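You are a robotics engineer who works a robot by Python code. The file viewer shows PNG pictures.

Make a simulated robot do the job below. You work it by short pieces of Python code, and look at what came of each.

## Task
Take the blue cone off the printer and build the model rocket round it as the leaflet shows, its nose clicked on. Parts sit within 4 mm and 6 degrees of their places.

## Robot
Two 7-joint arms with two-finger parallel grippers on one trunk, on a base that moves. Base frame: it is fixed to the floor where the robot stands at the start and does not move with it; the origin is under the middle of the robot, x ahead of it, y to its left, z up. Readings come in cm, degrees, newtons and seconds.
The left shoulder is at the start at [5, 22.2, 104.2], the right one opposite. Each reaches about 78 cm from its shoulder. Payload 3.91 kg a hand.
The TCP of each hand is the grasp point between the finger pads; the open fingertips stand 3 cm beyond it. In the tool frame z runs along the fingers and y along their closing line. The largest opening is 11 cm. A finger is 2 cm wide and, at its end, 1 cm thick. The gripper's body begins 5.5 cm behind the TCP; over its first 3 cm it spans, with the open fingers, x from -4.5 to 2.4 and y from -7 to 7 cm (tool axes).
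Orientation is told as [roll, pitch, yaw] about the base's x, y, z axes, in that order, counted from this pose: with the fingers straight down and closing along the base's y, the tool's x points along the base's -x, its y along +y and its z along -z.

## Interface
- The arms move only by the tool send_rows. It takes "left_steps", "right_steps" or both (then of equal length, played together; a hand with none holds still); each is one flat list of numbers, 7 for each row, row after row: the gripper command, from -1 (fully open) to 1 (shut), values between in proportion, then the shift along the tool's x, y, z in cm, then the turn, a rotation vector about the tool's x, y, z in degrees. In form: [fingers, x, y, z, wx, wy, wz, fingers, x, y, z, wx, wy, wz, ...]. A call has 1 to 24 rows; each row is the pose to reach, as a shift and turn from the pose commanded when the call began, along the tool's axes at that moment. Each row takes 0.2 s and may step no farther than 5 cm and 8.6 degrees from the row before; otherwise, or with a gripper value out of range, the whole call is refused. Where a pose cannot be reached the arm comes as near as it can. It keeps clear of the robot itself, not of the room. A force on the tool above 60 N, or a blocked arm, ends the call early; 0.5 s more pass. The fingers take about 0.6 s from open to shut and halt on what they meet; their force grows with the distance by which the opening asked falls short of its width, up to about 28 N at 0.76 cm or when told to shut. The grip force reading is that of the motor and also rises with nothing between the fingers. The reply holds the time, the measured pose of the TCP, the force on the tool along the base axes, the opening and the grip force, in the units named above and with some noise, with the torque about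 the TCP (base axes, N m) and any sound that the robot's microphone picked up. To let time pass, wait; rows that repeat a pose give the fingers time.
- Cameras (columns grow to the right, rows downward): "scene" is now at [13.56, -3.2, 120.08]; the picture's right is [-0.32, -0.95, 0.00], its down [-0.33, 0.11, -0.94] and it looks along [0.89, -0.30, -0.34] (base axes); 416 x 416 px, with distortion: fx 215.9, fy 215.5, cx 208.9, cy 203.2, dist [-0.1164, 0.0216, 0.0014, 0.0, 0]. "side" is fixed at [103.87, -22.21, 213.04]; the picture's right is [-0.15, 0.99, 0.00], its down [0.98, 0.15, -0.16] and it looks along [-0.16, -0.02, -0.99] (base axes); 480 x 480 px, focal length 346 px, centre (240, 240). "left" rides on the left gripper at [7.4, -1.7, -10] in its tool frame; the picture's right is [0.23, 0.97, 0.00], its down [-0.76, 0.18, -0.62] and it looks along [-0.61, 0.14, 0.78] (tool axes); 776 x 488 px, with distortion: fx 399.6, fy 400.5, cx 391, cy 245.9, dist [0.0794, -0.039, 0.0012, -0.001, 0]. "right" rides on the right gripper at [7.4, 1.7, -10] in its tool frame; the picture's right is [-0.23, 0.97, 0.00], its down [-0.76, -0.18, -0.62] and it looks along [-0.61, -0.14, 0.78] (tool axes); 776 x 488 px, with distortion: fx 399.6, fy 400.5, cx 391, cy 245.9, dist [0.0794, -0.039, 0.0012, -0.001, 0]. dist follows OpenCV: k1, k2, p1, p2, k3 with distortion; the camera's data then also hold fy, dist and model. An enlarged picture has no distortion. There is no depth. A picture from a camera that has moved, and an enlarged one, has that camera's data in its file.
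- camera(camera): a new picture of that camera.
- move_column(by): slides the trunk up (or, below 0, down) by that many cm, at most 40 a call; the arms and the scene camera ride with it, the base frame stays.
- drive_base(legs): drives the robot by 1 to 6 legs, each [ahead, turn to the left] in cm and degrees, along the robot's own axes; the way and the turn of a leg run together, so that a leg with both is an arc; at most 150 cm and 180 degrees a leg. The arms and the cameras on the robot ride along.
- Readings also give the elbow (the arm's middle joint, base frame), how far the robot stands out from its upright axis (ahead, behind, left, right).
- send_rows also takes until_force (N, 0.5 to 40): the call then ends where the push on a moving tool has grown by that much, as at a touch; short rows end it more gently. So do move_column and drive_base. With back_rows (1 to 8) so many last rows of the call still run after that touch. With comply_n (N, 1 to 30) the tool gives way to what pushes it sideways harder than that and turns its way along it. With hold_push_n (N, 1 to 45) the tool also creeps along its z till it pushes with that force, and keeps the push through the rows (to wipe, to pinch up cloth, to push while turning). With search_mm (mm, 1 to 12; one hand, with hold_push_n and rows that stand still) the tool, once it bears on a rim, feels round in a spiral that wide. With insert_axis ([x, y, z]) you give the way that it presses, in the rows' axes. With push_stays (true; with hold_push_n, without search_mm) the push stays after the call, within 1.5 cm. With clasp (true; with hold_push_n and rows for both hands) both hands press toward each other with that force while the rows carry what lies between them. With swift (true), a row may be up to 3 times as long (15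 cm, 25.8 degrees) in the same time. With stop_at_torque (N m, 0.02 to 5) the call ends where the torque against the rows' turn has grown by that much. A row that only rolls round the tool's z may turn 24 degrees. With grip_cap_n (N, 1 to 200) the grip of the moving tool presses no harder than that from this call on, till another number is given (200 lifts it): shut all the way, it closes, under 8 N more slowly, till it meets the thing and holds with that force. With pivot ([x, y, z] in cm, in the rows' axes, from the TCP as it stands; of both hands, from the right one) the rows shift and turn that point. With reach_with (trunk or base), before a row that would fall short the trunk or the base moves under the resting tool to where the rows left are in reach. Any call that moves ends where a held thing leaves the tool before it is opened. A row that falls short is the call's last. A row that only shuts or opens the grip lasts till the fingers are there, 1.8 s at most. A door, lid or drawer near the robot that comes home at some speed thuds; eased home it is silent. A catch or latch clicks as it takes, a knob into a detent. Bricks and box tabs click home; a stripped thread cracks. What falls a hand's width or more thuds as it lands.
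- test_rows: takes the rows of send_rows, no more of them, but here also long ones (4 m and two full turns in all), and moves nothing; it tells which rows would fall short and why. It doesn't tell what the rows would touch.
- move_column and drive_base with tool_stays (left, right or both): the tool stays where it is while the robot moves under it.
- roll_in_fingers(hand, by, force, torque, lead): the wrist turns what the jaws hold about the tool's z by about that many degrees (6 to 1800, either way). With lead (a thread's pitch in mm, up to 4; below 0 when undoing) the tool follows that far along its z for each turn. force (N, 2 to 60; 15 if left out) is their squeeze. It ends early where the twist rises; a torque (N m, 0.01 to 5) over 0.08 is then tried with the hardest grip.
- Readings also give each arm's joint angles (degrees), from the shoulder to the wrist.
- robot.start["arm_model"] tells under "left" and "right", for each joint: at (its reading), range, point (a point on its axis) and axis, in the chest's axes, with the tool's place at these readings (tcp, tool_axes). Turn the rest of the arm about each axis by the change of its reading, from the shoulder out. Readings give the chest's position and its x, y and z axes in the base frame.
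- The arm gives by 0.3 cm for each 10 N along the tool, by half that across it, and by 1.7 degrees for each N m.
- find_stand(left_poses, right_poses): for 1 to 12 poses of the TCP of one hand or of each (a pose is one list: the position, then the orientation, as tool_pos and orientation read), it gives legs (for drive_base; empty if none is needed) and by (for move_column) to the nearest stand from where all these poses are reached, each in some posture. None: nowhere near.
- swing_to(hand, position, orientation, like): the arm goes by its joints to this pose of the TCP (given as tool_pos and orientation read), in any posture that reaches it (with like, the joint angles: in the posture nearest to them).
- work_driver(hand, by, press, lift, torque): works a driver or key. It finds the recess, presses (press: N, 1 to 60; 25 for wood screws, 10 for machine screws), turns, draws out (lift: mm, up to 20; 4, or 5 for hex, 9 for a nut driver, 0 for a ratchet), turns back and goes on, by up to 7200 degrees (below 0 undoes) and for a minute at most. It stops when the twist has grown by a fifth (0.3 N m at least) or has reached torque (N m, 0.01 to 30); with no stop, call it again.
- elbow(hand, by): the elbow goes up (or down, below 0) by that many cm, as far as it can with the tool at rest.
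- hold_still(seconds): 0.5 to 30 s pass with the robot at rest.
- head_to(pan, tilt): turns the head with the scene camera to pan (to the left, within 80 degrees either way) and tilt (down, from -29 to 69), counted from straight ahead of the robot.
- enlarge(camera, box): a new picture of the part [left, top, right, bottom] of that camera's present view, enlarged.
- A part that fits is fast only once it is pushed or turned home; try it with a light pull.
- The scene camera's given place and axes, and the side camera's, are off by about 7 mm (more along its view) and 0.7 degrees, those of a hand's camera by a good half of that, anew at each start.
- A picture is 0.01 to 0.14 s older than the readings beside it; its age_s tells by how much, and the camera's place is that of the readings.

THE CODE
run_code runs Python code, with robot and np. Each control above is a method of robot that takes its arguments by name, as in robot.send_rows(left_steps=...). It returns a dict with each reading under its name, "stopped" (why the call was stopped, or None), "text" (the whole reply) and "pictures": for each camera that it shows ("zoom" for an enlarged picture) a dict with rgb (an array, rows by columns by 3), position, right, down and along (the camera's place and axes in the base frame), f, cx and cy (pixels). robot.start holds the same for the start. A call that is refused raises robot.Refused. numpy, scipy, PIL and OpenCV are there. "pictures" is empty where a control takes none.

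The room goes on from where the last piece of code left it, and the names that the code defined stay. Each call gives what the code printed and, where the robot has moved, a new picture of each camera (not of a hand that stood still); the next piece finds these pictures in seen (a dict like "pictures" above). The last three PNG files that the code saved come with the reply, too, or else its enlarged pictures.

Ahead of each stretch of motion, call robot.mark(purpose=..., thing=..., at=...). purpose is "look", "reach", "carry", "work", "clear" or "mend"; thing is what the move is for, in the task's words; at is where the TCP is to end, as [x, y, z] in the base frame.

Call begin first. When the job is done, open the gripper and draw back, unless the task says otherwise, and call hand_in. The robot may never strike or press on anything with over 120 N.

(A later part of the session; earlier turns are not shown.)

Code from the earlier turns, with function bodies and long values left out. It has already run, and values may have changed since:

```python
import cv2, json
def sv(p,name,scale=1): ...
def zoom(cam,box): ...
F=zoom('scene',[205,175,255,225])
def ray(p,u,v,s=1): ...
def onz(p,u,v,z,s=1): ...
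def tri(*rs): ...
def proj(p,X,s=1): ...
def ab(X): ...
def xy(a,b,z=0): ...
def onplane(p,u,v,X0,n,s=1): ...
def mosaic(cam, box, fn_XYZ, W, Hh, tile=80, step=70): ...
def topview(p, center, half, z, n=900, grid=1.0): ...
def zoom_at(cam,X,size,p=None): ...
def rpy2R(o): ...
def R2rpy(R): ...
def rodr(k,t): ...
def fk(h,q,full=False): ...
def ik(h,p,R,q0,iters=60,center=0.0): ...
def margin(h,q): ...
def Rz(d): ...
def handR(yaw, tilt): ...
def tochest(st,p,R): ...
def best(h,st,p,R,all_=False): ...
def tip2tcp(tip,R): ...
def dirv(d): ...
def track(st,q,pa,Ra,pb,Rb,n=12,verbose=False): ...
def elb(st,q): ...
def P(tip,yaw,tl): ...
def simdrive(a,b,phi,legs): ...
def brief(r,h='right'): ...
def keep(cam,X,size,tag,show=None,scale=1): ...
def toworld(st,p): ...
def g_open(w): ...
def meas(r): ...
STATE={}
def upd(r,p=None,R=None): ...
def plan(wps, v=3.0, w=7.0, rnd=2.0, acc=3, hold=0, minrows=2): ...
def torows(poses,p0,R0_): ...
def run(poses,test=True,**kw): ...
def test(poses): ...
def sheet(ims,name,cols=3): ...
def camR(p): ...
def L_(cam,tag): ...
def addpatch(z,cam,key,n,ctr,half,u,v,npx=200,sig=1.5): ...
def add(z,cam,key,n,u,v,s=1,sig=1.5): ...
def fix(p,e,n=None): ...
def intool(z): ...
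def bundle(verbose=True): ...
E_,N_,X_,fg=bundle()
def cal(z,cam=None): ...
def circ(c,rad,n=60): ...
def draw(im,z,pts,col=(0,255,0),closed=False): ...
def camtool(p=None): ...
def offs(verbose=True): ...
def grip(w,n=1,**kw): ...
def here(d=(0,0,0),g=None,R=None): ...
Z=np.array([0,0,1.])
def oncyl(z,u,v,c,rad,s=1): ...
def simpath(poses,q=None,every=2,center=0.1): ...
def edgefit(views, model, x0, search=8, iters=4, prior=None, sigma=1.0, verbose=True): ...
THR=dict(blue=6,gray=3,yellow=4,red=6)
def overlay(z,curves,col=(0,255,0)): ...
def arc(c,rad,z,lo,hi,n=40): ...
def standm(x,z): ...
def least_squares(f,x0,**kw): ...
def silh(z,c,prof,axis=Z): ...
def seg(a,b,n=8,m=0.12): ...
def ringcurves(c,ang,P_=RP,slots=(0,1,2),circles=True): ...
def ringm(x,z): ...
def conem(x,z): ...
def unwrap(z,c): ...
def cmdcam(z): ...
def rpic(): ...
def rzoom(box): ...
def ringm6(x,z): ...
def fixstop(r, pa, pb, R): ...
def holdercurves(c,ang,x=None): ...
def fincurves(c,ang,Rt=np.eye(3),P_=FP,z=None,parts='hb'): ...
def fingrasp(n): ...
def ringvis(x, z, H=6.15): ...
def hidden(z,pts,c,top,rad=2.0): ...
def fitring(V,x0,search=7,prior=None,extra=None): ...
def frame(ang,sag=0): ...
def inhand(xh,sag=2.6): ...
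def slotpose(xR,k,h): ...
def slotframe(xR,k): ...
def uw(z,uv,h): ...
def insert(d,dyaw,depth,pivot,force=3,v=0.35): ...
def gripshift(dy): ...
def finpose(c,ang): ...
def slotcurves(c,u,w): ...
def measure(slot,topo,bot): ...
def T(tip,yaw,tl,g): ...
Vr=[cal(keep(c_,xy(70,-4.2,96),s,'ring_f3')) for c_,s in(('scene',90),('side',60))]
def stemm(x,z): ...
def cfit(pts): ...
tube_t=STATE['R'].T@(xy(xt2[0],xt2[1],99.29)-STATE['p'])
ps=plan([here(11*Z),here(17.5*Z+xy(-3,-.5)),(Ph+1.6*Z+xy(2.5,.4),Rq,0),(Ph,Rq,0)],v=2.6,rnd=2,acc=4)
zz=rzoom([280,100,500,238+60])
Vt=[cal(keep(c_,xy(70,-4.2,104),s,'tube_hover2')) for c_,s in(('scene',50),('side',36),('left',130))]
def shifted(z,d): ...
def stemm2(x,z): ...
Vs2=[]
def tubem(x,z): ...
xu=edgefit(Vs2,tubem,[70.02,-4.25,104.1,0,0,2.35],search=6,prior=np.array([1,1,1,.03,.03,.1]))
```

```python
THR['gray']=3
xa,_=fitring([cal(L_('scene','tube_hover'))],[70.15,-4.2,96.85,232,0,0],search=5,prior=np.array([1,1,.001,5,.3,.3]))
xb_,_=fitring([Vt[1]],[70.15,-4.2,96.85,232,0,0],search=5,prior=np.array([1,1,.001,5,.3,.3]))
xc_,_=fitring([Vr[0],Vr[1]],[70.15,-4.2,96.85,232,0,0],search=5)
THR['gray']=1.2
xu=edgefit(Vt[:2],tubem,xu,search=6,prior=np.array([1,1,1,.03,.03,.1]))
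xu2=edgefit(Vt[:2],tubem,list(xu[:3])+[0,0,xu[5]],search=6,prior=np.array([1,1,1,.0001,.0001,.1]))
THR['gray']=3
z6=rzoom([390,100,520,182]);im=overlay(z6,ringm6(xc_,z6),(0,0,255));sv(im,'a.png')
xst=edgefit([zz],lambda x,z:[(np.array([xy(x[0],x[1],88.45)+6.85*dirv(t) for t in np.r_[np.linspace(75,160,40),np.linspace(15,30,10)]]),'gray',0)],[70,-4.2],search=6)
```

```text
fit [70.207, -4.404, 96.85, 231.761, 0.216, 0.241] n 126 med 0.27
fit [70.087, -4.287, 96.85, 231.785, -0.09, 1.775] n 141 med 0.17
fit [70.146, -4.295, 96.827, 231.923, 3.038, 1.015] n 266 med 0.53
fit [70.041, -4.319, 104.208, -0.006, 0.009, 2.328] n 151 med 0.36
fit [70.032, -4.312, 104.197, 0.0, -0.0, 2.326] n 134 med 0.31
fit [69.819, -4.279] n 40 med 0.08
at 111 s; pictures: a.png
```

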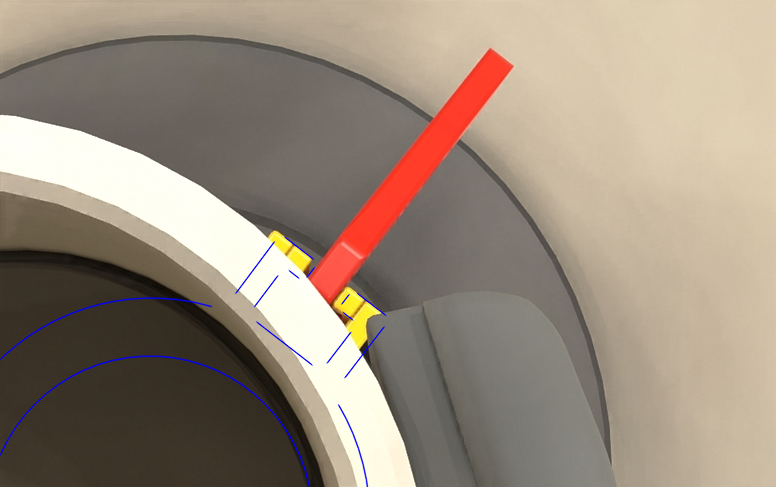

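```python
r=insert(xy(0.09,0.05),0,8.0,STATE['p'],force=4,v=0.48)
sv(keep('scene',xy(70,-4.2,100),90,'tube_set'),'a.png',1.5)
```

```text
stopped: stopped in row 17 (right hand): the force on the tool changed by as much as was asked; the commanded pose now lies on the row's line, as far along as the tool got | t 115.2
 tcp ab [ 71.26  -4.78 107.26] ori [0.0, 29.8, -40.5] F [-0.4, -0.4, 1.0] T [0.04, 0.04, 0.01] open 4.59 grip 28.1
 q [87.9, 51.9, -83.9, 109.1, -95.4, 65.1, 11.1] chest [ 76.88 -55.1  122.03] hd 112.8
 >> ["right joints allow a turn about the tool's z of: [160.0, -180.0]", 'stops so far: 1', "stopped in row 17 (right hand): the force on the tool changed by as much as was asked; the commanded pose now lies on the row's line, as far along as the tool got"]
 cmd-meas [0. 0. 0.] [0. 0. 0.]
sunk 7.328729091452999
at 115 s; pictures: scene, right, side, a.png
```

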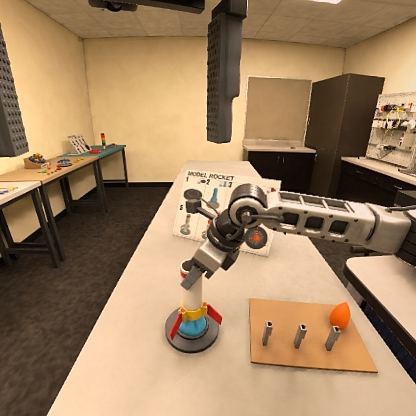

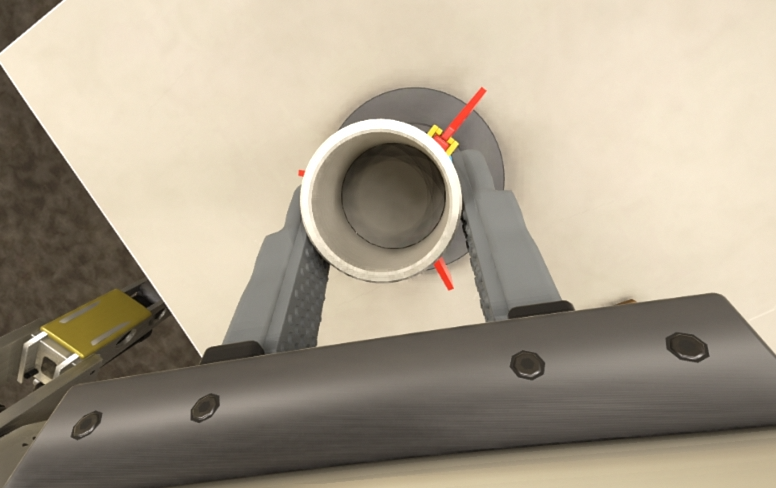

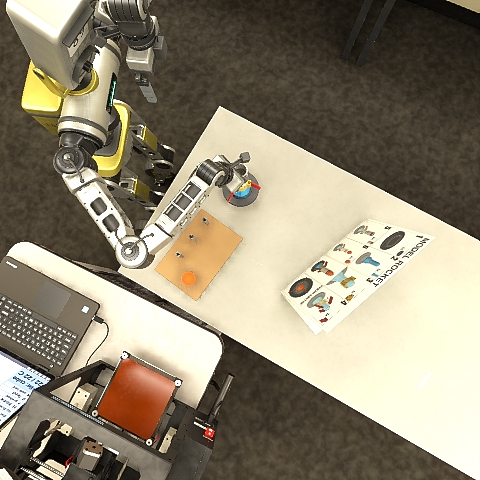

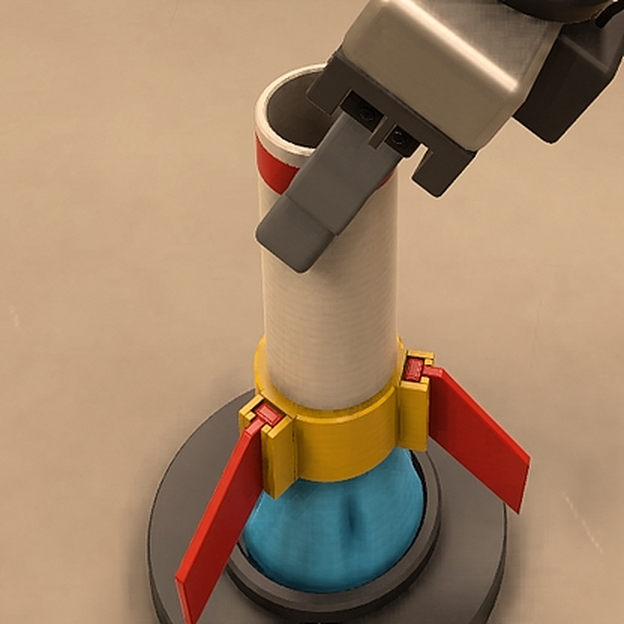

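```python
Cn=X_['nose'].copy()
def sideview(z,c,half=4.5,zc=92.2,n=450):
    v=z['position']-c;v[2]=0;v/=np.linalg.norm(v);e=np.cross(Z,v);s=np.linspace(-half,half,n);ss,hh=np.meshgrid(s,zc-s)
    X=np.r_[c[:2],0]+ss[...,None]*e+hh[...,None]*Z;uv=proj(z,X.reshape(-1,3)).reshape(n,n,2).astype(np.float32)-.5
    im=cv2.remap(z['rgb'],uv[...,0],uv[...,1],cv2.INTER_CUBIC)
    for g in range(int(np.ceil(zc-half)),int(zc+half)+1):
        y=int((zc+half-g)/(2*half)*(n-1));cv2.line(im,(0,y),(12,y),(0,0,255),1);cv2.putText(im,str(g),(14,y+4),0,.4,(0,0,255))
    return im
F['cam']='scene';Fc=cal(F);zn=cal(keep('scene',xy(108.2,-4,92),50,'nose_now'))
def nosem(x,z):
    c=xy(x[0],x[1],x[2]);h=np.linspace(.3,6.3,30);L=x[4];R_=x[3];rho=(R_**2+L**2)/(2*R_);rr=np.sqrt(rho**2-h**2)+R_-rho+x[5]*h*(L-h)/10
    s=silh(z,c,list(zip(h,rr)));return [(s[0],'red',0),(s[1],'red',0),(arc(c,R_,z,-10 if z is Fc else -70,80),'red',0)] if z is not Fc else [(s[0],'red',0),(arc(c,R_,z,10,80),'red',0)]
Vn=[Fc,zn,cal(L_('scene','p1_nose')),cal(L_('right','p2_nose')),cal(L_('side','p2_nose'))]
xn=edgefit(Vn[:3],nosem,[108.22,-4.03,89.3,2.35,7.0,0],search=6,prior=np.array([.1,.1,1,1,1,1]))
sheet([sideview(Fc,Cn),sideview(zn,Cn),overlay(zn,nosem(xn,zn))],'a.png',3)
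for uv in [(430,349),(475,338),(463,365),(425,378)]: 
    o_,d_=ray(Fc,*uv,2);print(uv,[oncyl(Fc,*uv,Cn,rad,2) for rad in (2.0,2.35)])
```

```text
fit [108.217, -3.995, 89.374, 2.29, 6.912, 0.193] n 246 med 0.58
(430, 349) [(np.float64(-157.2), np.float64(89.26)), (np.float64(198.4), np.float64(89.39))]
code30:3: RuntimeWarning: invalid value encountered in sqrt
  o,d=ray(z,u,v,s);oc=o[:2]-c[:2];a_=d[:2]@d[:2];b_=2*oc@d[:2];cc=oc@oc-rad**2;t=(-b_-np.sqrt(b_*b_-4*a_*cc))/(2*a_);X=o+t*d
(475, 338) [(np.float64(nan), np.float64(nan)), (np.float64(-119.4), np.float64(89.37))]
(463, 365) [(np.float64(-116.9), np.float64(88.5)), (np.float64(-133.0), np.float64(88.74))]
(425, 378) [(np.float64(199.8), np.float64(88.43)), (np.float64(196.0), np.float64(88.56))]
at 115 s; pictures: a.png
```

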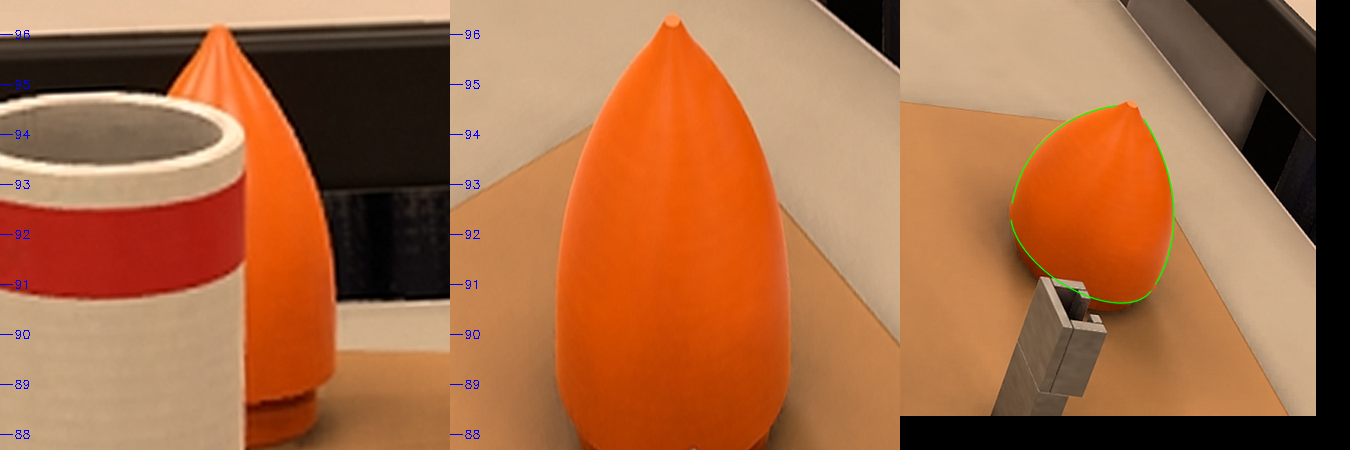

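```python
Ctop=STATE['p']+STATE['R']@tube_t;print('tube top',ab(Ctop))
Cn=xy(108.22,-4.0,89.37)
Pn,Rn,_=T(Cn+0.6*Z,160,12,7)
Pseat=Pn+(Ctop-Cn)
qq=simpath([(Pn+(Pseat+3*Z-Pn)*s,Rn,0) for s in np.linspace(1,1,3)])
robot.mark(purpose='clear',thing='white tube',at=(STATE['p']-6*STATE['R'][:,2]).round(1).tolist())
r=grip(7.0)
robot.mark(purpose='reach',thing='orange nose',at=Pn.round(1).tolist())
ps=plan([here(-6*STATE['R'][:,2]+xy(2,-.7,-.5)),T(xy(92,-3.5,106),160,20,7),(Pn+10*Z,Rn,7),(Pn,Rn,7)],v=3.6,w=8,rnd=3,acc=4)
q=simpath(ps);test(ps);print([ab(p[0]+3*p[1][:,2]).round(1).tolist() for p in ps])
r=run(ps);o=offs()
zz=rzoom([270,60,530,223+60]);sv(zz,'a.png')
```

```text
tube top [ 70.11  -4.28 107.82]
sim min margin 26 at 0 / 3 end [103.23  38.59 -88.1   93.42 -80.76  87.56   8.62] elbow [101.83 -13.31 127.84]
stopped: None | t 115.8
 tcp ab [ 71.26  -4.78 107.24] ori [0.0, 29.8, -40.5] F [1.1, -0.3, 0.1] T [-0.01, 0.02, 0.0] open 7.0 grip 0.2
 q [87.8, 51.9, -84.0, 109.1, -95.4, 65.1, 11.1] chest [ 76.87 -55.09 122.04] hd 112.8
 >> ["right joints allow a turn about the tool's z of: [160.0, -180.0]", 'stops so far: 1']
sim min margin 28 at 3 / 17 end [ 64.48  93.82 -86.41  97.71 -81.87  59.59 -47.18] elbow [122.87 -30.26 122.28]
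17 rows: every row is in reach
[[70.5, -4.4, 105.2], [71.7, -4.8, 106.4], [73.7, -5.4, 108.1], [77.2, -5.5, 108.8], [80.7, -5.0, 108.2], [84.3, -4.6, 107.5], [87.9, -4.1, 106.8], [91.4, -3.7, 106.0], [94.9, -3.6, 104.9], [98.3, -3.7, 103.6], [101.7, -3.8, 102.4], [105.2, -3.9, 101.1], [107.9, -4.0, 98.8], [108.2, -4.0, 95.3], [108.2, -4.0, 92.6], [108.2, -4.0, 90.9], [108.2, -4.0, 90.0]]
stopped: None | t 119.7
 tcp ab [108.66  -4.16  93.05] ori [-0.1, 11.9, -40.6] F [-0.3, 0.5, 0.0] T [0.0, -0.01, 0.0] open 7.0 grip 0.0
 q [71.2, 94.2, -91.7, 98.4, -82.5, 61.0, -46.4] chest [ 76.88 -55.1  121.76] hd 112.8
 >> ["right joints allow a turn about the tool's z of: [210.0, -120.0]", 'stops so far: 1']
 cmd-meas [ 0.12 -0.1  -0.15] [ 0.14  0.01 -0.05]
 cam-cmd ab [-0.17  0.01  0.09] rot [-0.03 -0.05 -0.15]
at 120 s; pictures: scene, right, side, a.png
```

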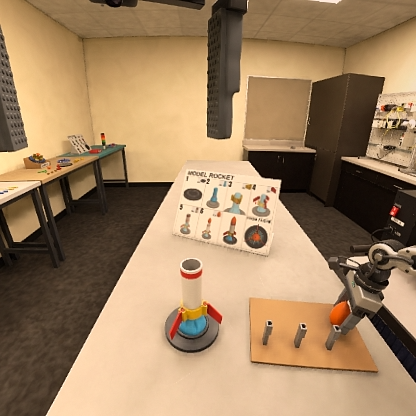

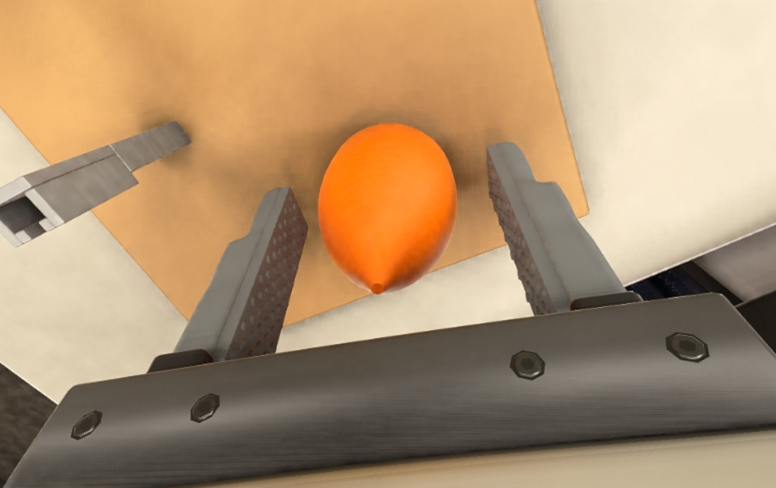

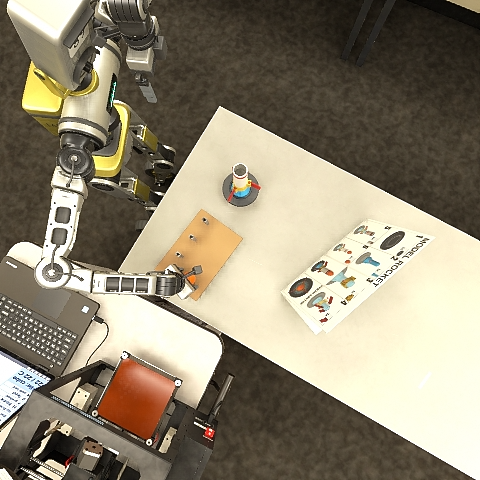

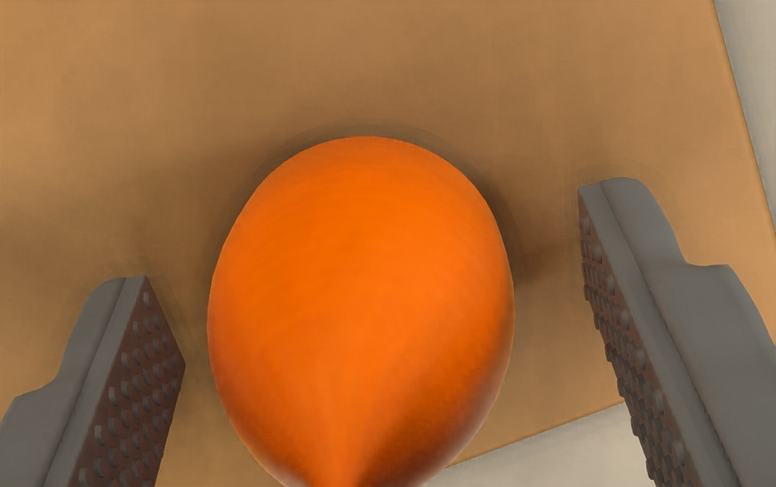

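```python
zR=rpic()
def nosem2(x,z,arcr=(-85,85)):
    c=xy(x[0],x[1],x[2]);ax=xy(x[3],x[4],1);ax/=np.linalg.norm(ax);h=np.linspace(.1,4.0,24);L=6.912;R_=2.30;rho=(R_**2+L**2)/(2*R_);rr=np.sqrt(rho**2-h**2)+R_-rho+0.193*h*(L-h)/10
    s=silh(z,c,list(zip(h,rr)),ax);return [(s[0],'red',0),(s[1],'red',0),(arc(c,R_,z,*arcr),'red',0)]
xn2=edgefit([zR],lambda x,z:nosem2(x,z,(-60,60)),[108.22,-4.0,89.37,0,0],search=8,prior=np.array([1,1,.1,.001,.001]))
print('tip',ab(onz(zR,377,288,96.2)),'shoulder centre in tool',STATE['R'].T@(xy(*xn2[:3])-STATE['p']))
Vm=[cal(keep(c_,xy(70,-4.2,104),s,'tube_alone')) for c_,s in(('scene',75),('side',45),('left',170))]
def mouthm(x,z): return [(arc(xy(*x[:3]),2.33,z,90,270),'gray',0),(circ(xy(x[0],x[1],x[2]-.05),x[3],60),'gray',0)]
xm=edgefit(Vm[:2],mouthm,[70.11,-4.28,107.85,2.03],search=6)
for z in Vm[:2]: edgefit([z],mouthm,xm,search=4,prior=np.array([1,1,.001,.01]))
sheet([overlay(z,mouthm(xm,z),(0,0,255)) for z in Vm[:2]]+[overlay(zR,nosem2(xn2,zR))[:480,150:630]],'a.png',3)
```

```text
fit [108.222, -4.026, 89.43, -0.0, -0.0] n 88 med 0.51
tip [108.36  -4.11  96.2 ] shoulder centre in tool [-0.12 -0.02  3.53]
fit [70.157, -4.238, 107.83, 2.011] n 196 med 0.44
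fit [70.25, -4.26, 107.83, 2.004] n 104 med 0.16
fit [70.145, -4.235, 107.83, 2.011] n 104 med 0.13
at 120 s; pictures: a.png
```

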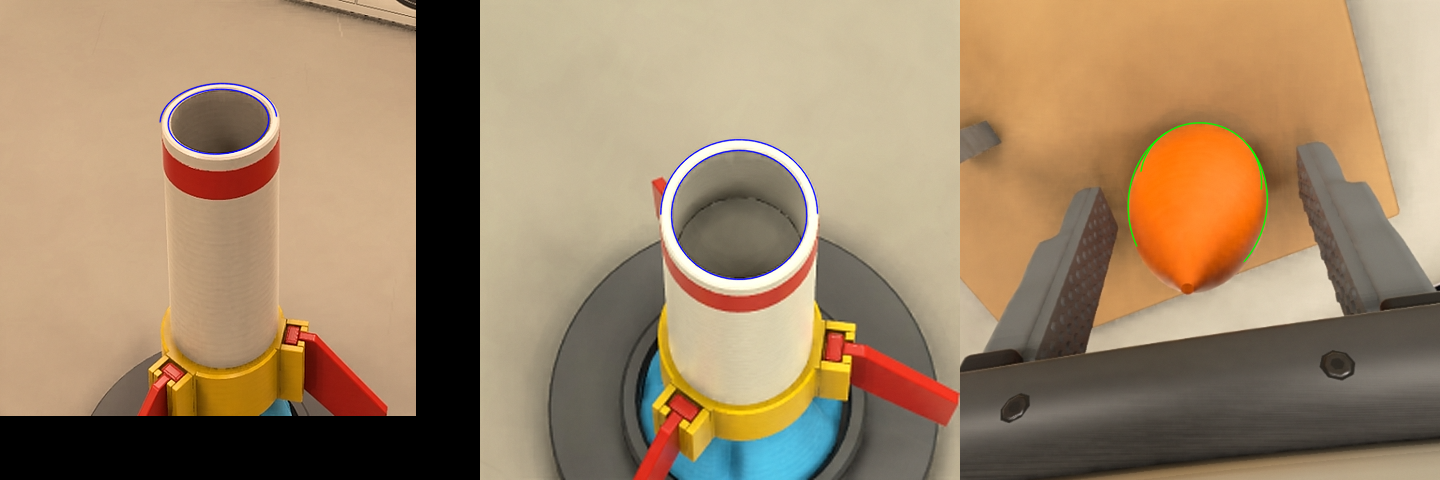

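```python
r=grip(0)
nose_t=STATE['R'].T@(xy(108.3,-4.06,89.37)-STATE['p'])
Cm=xy(70.16,-4.25,107.83);Ph=Cm+(1.12+0.8)*Z-Rn@nose_t
robot.mark(purpose='carry',thing='orange nose',at=(Ph-1.9*Z).round(1).tolist())
ps=plan([here(9*Z),(Ph+2.5*Z+xy(20,0),Rn,0),(Ph+2.0*Z+xy(2.5,0),Rn,0),(Ph,Rn,0)],v=3.4,rnd=3,acc=4)
simpath(ps);test(ps);print([ab(p[0]+p[1]@nose_t-1.12*Z).round(1).tolist() for p in ps])
r=run(ps);o=offs()
zz=rzoom([290,70,490,196+70]);sv(zz,'a.png')
Vt=[cal(keep(c_,xy(70.15,-4.2,109),s,'nose_hover')) for c_,s in(('scene',56),('side',36),('left',150))]
sheet([Vt[0]['rgb'],Vt[1]['rgb']],'b.png',2);sv(Vt[2],'c.png')
```

```text
stopped: None | t 120.7
 tcp ab [108.66  -4.17  93.03] ori [-0.1, 11.9, -40.6] F [-0.9, 0.3, -0.5] T [0.02, 0.0, -0.01] open 4.49 grip 28.0
 q [71.1, 94.2, -91.7, 98.4, -82.5, 61.0, -46.4] chest [ 76.87 -55.09 121.76] hd 112.8
 >> ["right joints allow a turn about the tool's z of: [210.0, -120.0]", 'stops so far: 1']
sim min margin 15 at 10 / 19 end [102.16  38.81 -88.6   93.9  -81.66  86.43   8.67] elbow [101.9  -13.24 127.37]
19 rows: every row is in reach
[[108.3, -4.1, 89.1], [108.3, -4.1, 90.7], [108.3, -4.1, 93.1], [108.0, -4.1, 96.3], [106.1, -4.1, 98.9], [103.6, -4.1, 100.9], [101.0, -4.1, 102.8], [98.4, -4.2, 104.8], [95.9, -4.2, 106.8], [93.3, -4.2, 108.7], [90.6, -4.2, 110.4], [87.4, -4.2, 111.0], [84.2, -4.2, 111.0], [80.9, -4.2, 110.9], [77.7, -4.2, 110.8], [74.5, -4.2, 110.6], [72.1, -4.3, 110.0], [70.8, -4.3, 109.1], [70.2, -4.3, 108.6]]
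stopped: None | t 124.9
 tcp ab [ 70.75  -4.37 113.44] ori [-0.1, 11.9, -40.6] F [0.5, -0.8, -0.1] T [-0.01, 0.01, 0.01] open 4.49 grip 27.6
 q [96.1, 38.2, -79.9, 93.8, -86.2, 91.7, 9.5] chest [ 76.79 -55.03 122.12] hd 112.8
 >> ["right joints allow a turn about the tool's z of: [160.0, -180.0]", 'stops so far: 1']
 cmd-meas [-0.09 -0.   -0.16] [ 0.14  0.01 -0.05]
 cam-cmd ab [-0.02  0.04  0.  ] rot [-0.04 -0.06 -0.12]
at 125 s; pictures: scene, right, side, a.png, b.png, c.png
```

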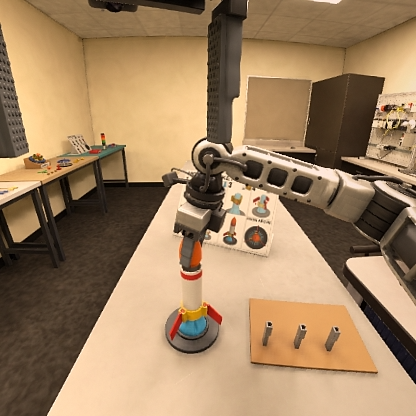

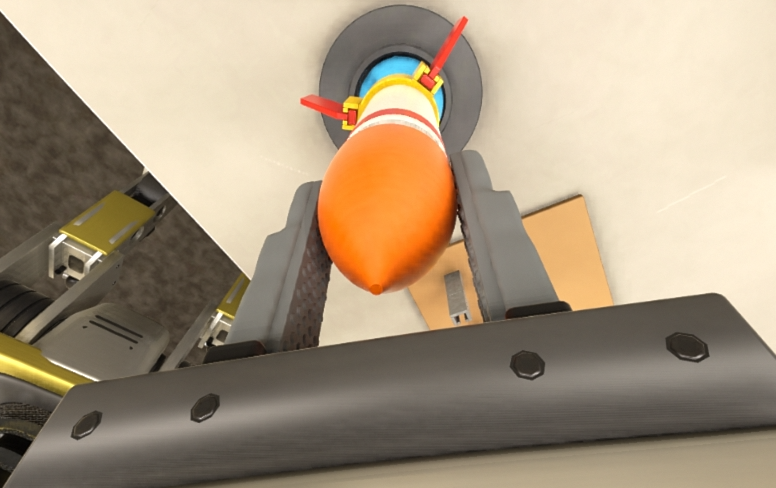

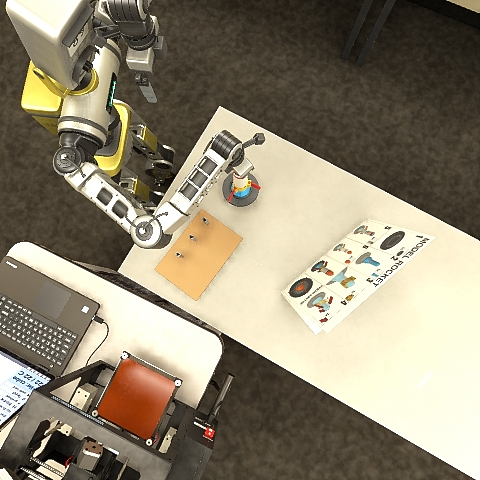

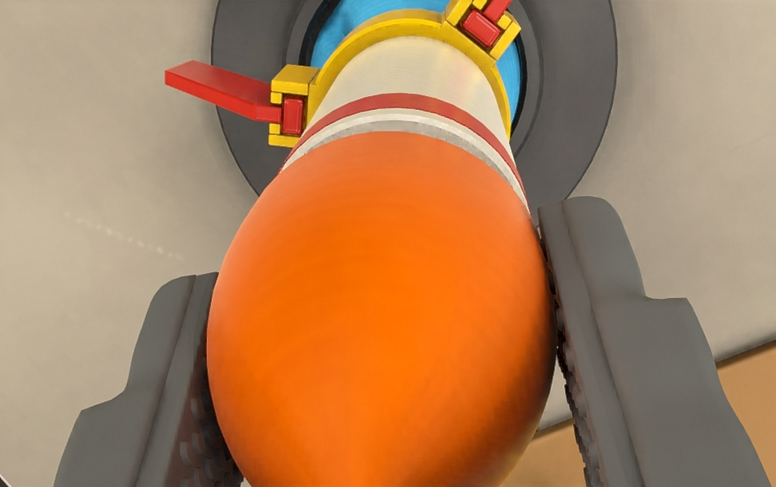

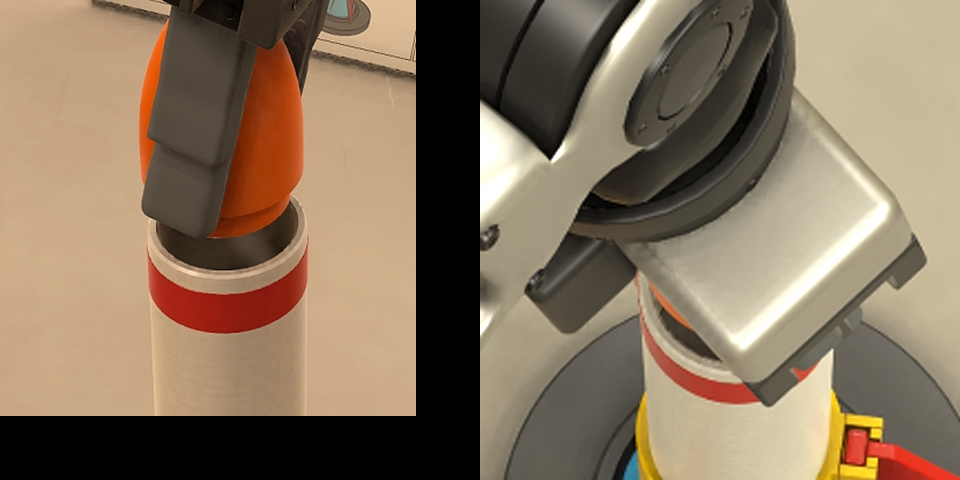

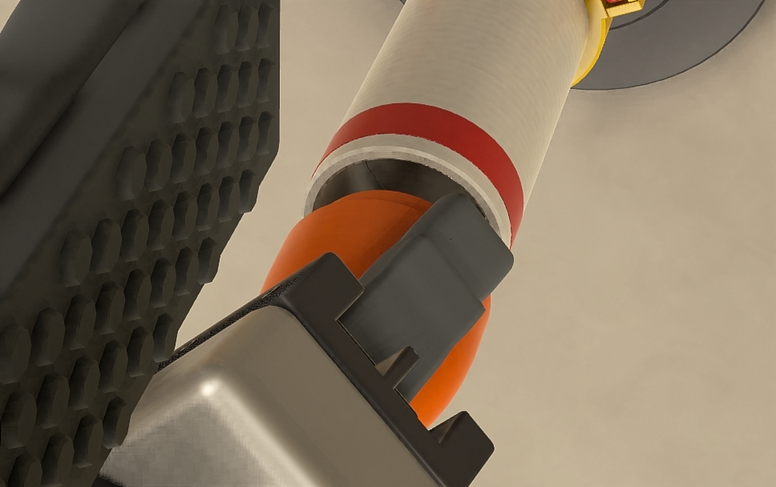

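```python
def bandm(x,z): # upper edge of the red band and its sides
    c=xy(x[0],x[1],x[2]);s=silh(z,c,[(h,x[3]) for h in np.linspace(-1.2,-.1,10)])
    if z['cam']=='right': return [(arc(c-1.4*Z,x[3],z,-62,62),'red',0),(arc(c,x[3],z,-55,55),'red',0)]
    return [(s[0],'red',0),(s[1],'red',0),(arc(c,x[3],z,-75,75),'red',0),(arc(c-1.4*Z,x[3],z,-75,75),'red',0)]
def nosem3(x,z):
    c=xy(x[0],x[1],x[2]);h=np.linspace(.1,3.0,24);L=6.912;R_=x[3];rho=(R_**2+L**2)/(2*R_);rr=np.sqrt(rho**2-h**2)+R_-rho+0.193*h*(L-h)/10
    s=silh(z,c,list(zip(h,rr)))
    if z['cam']=='right': return [(s[0],'red',0),(s[1],'red',0),(arc(c,R_,z,-60,60),'red',0)]
    return [(s[0],'red',0),(s[1],'red',0),(arc(c-1.05*Z,x[4],z,0,70),'red',0)]
V2=[Vt[0],zz]
xb=edgefit(V2,bandm,[70.16,-4.25,107.2,2.33],search=8);xn3=edgefit(V2,nosem3,[70.1,-4.25,109.75,2.3,1.9],search=8)
for z in V2:
    b1=edgefit([z],bandm,xb,search=5,prior=np.array([1,1,.001,.05]),verbose=False);n1=edgefit([z],nosem3,xn3,search=5,prior=np.array([1,1,.001,.05,.001]),verbose=False);print(z['cam'],b1,n1,(b1-n1[:4])[:2].round(3))
sheet([overlay(z,bandm(xb,z)+nosem3(xn3,z))[:480,(150 if z is zz else 0):630] for z in V2],'a.png',2)
```

```text
fit [70.248, -4.302, 107.308, 2.369] n 174 med 0.45
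fit [70.096, -4.203, 109.994, 2.316, 2.102] n 148 med 0.46
scene [ 70.27  -4.33 107.31   2.34] [ 70.15  -4.16 109.99   2.27   2.1 ] [ 0.12 -0.17]
right [ 70.23  -4.3  107.31   2.36] [ 70.07  -4.19 109.99   2.3    2.1 ] [ 0.15 -0.11]
at 125 s; pictures: a.png
```

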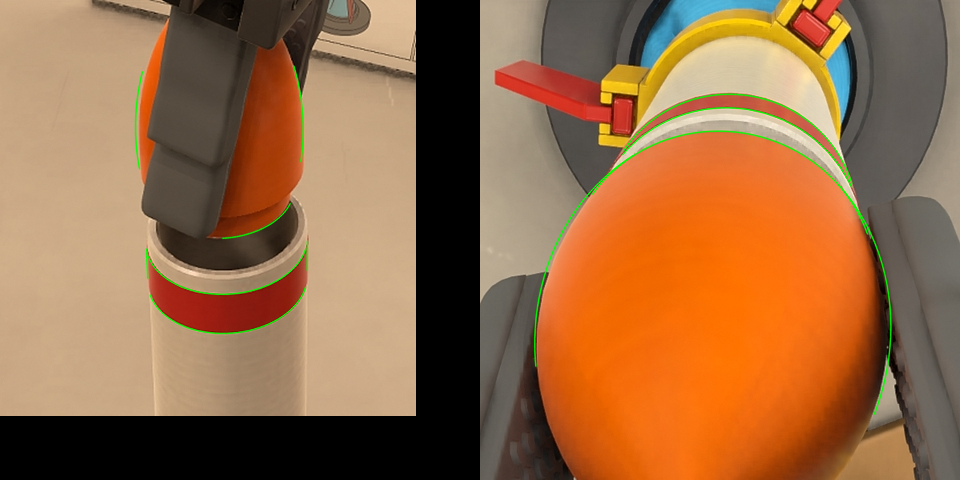

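```python
zh=STATE['p'][2]
r=insert(xy(0.13,-0.10),0,2.5,STATE['p'],force=4,v=0.25)
sv(keep('scene',xy(70.15,-4.2,108),56,'nose_touch'),'a.png',1.5)
```

```text
stopped: stopped in row 11 (right hand): the force on the tool changed by as much as was asked; the commanded pose now lies on the row's line, as far along as the tool got | t 127.7
 tcp ab [ 70.77  -4.45 111.42] ori [-0.1, 11.9, -40.6] F [-0.1, 0.5, -1.4] T [0.03, 0.06, -0.01] open 4.49 grip 28.1
 q [94.0, 39.0, -80.6, 95.3, -87.7, 89.8, 9.7] chest [ 76.79 -55.03 122.12] hd 112.8
 >> ["right joints allow a turn about the tool's z of: [160.0, -180.0]", 'heard: snap', 'stops so far: 1', "stopped in row 11 (right hand): the force on the tool changed by as much as was asked; the commanded pose now lies on the row's line, as far along as the tool got"]
 cmd-meas [0. 0. 0.] [0. 0. 0.]
sunk 1.9106852478718679
at 128 s; pictures: scene, right, side, a.png
```

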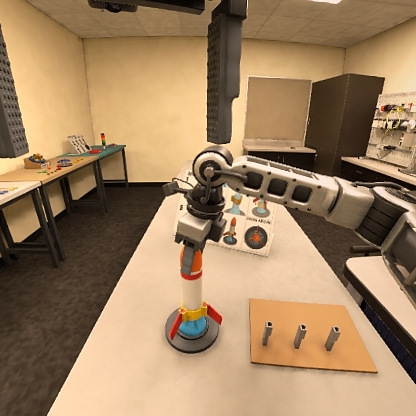

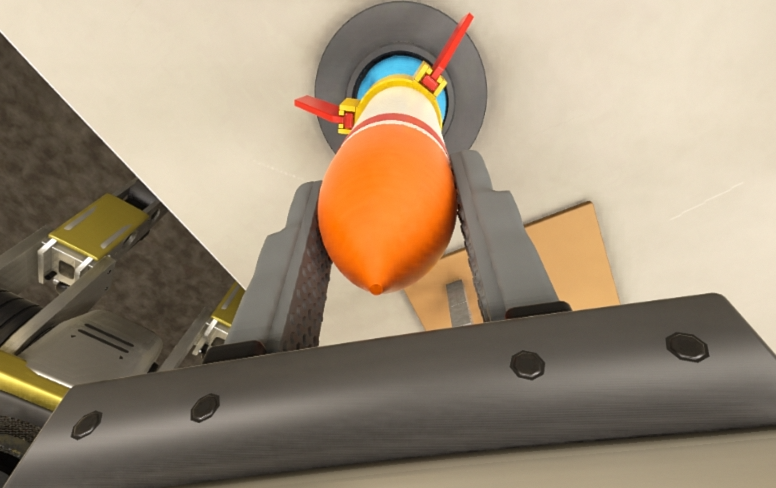

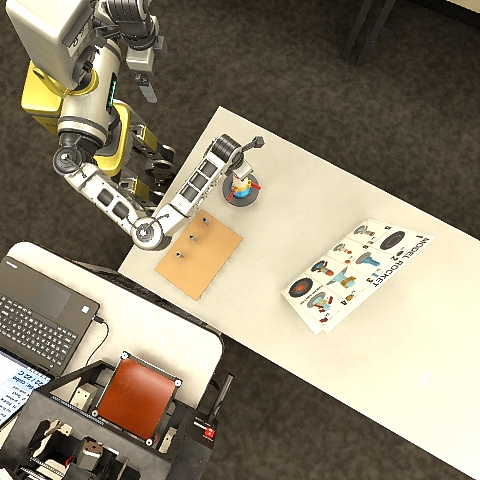

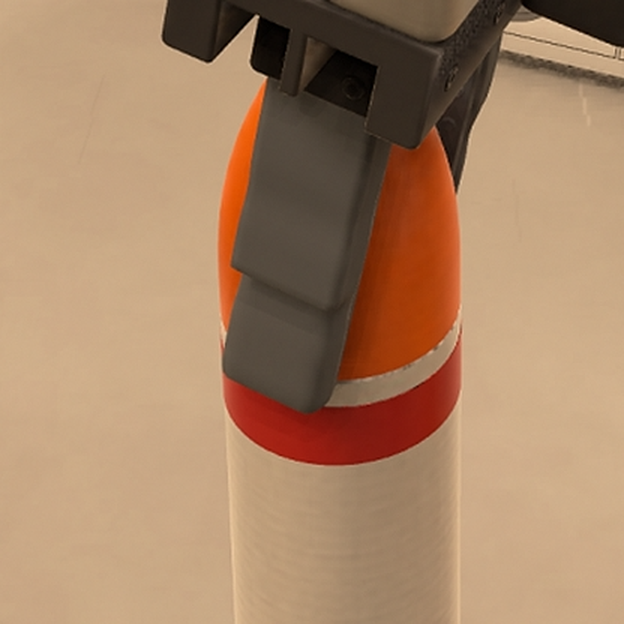

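```python
robot.mark(purpose='work',thing='orange nose',at=STATE['p'].round(1).tolist())
za=keep('scene',xy(70.15,-4.2,103),90,'before_pull');p0=STATE['p'].copy()
r=run(plan([here(0.5*Z)],v=0.25,acc=1),until_force=4)
zb=keep('scene',xy(70.15,-4.2,103),90,'after_pull')
sheet([cv2.resize(z['rgb'][:, 100:330],None,fx=2,fy=2,interpolation=cv2.INTER_CUBIC) for z in (za,zb)],'a.png',2)
```

```text
stopped: None | t 128.8
 tcp ab [ 70.71  -4.52 111.88] ori [-0.1, 11.9, -40.6] F [-0.3, 0.9, -1.6] T [0.02, 0.01, 0.01] open 4.49 grip 28.0
 q [94.5, 38.8, -80.4, 95.0, -87.4, 90.3, 9.7] chest [ 76.79 -55.02 122.12] hd 112.8
 >> ["right joints allow a turn about the tool's z of: [160.0, -180.0]", 'stops so far: 1']
 cmd-meas [ 0.09 -0.01 -0.01] [ 0.14  0.01 -0.05]
at 129 s; pictures: scene, right, side, a.png
```

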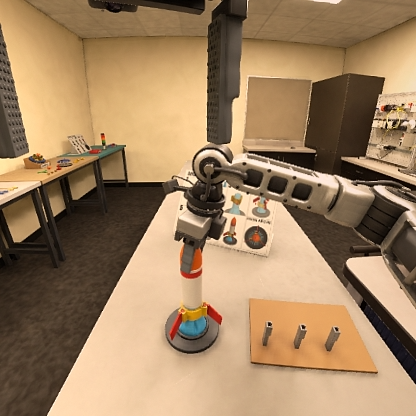

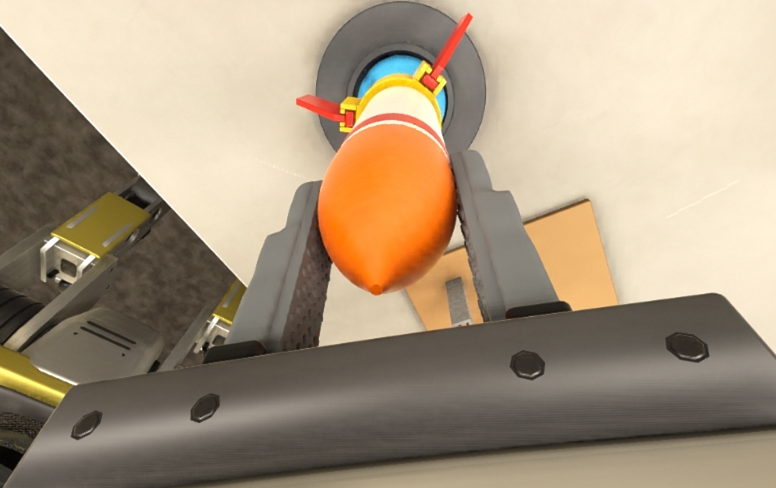

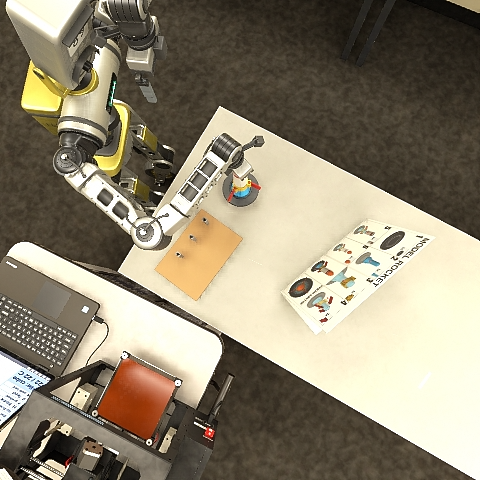

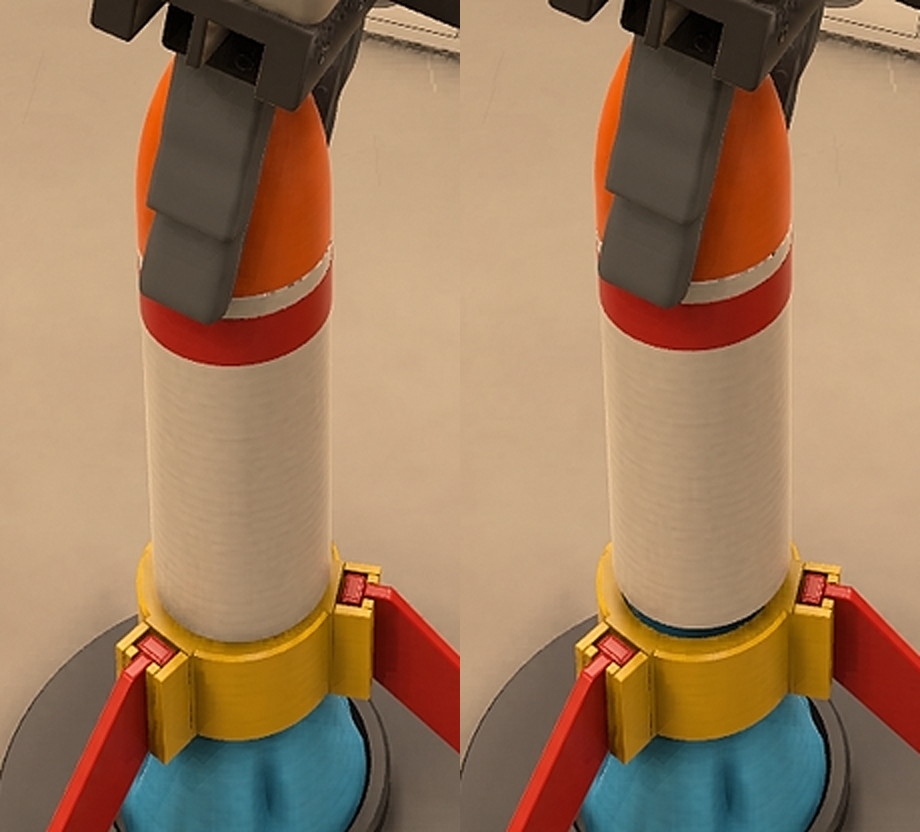

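```python
p1=STATE['p'].copy()
r=run(plan([here(-0.85*Z)],v=0.17,acc=1),until_force=5);fixstop(r,p1,p1-Z,Rn);print('sunk',p1[2]-STATE['p'][2])
Pe=STATE['p']+xy(18,-6,11)
robot.mark(purpose='clear',thing='model rocket',at=Pe.round(1).tolist())
r=grip(8.0)
ps=plan([here(-8.5*Rn[:,2]+xy(1.5,-.5)),(Pe,handR(160,25),11)],v=3.0,rnd=2.5,acc=4);simpath(ps);test(ps)
r=run(ps)
Vf_=[cal(keep(c_,xy(70.1,-4.2,101),s,'final')) for c_,s in(('scene',140),('side',64))]
sv(Vf_[0],'a.png',2);sv(Vf_[1],'b.png',2)
sv(keep('scene',xy(70.1,-4.2,94),70,'final_low'),'c.png',2)
```

```text
stopped: stopped in row 6 (right hand): the force on the tool changed by as much as was asked; the commanded pose now lies on the row's line, as far along as the tool got | t 130.6
 tcp ab [ 70.78  -4.46 111.36] ori [-0.1, 12.0, -40.6] F [-0.1, 0.5, 0.2] T [0.01, 0.01, -0.03] open 4.49 grip 27.7
 q [93.9, 39.1, -80.6, 95.3, -87.8, 89.7, 9.7] chest [ 76.8  -55.04 122.12] hd 112.8
 >> ["right joints allow a turn about the tool's z of: [160.0, -180.0]", 'stops so far: 1', "stopped in row 6 (right hand): the force on the tool changed by as much as was asked; the commanded pose now lies on the row's line, as far along as the tool got"]
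 cmd-meas [0. 0. 0.] [0. 0. 0.]
sunk 0.6000468140860988
stopped: None | t 131.1
 tcp ab [ 70.78  -4.46 111.36] ori [-0.1, 12.0, -40.6] F [0.8, -0.4, -0.1] T [0.01, 0.02, -0.02] open 7.97 grip 0.2
 q [93.9, 39.1, -80.6, 95.4, -87.8, 89.7, 9.7] chest [ 76.79 -55.03 122.12] hd 112.8
 >> ["right joints allow a turn about the tool's z of: [160.0, -180.0]", 'stops so far: 1']
sim min margin 22 at 4 / 12 end [114.42  78.53 -79.81 118.29 -67.05  92.01  -1.39] elbow [119.21 -24.28 125.74]
12 rows: every row is in reach
stopped: None | t 133.9
 tcp ab [ 88.84 -10.68 122.36] ori [0.1, 25.0, -40.9] F [0.1, 0.1, 0.1] T [0.01, 0.02, 0.01] open 11.0 grip 0.0
 q [100.2, 77.5, -63.3, 118.5, -68.6, 95.4, 0.6] chest [ 76.82 -55.04 122.12] hd 112.8
 >> ["right joints allow a turn about the tool's z of: [170.0, -170.0]", 'stops so far: 1']
 cmd-meas [ 0.03  0.18 -0.09] [-0.07  0.06  0.32]
at 134 s; pictures: scene, right, side, a.png, b.png, c.png
```

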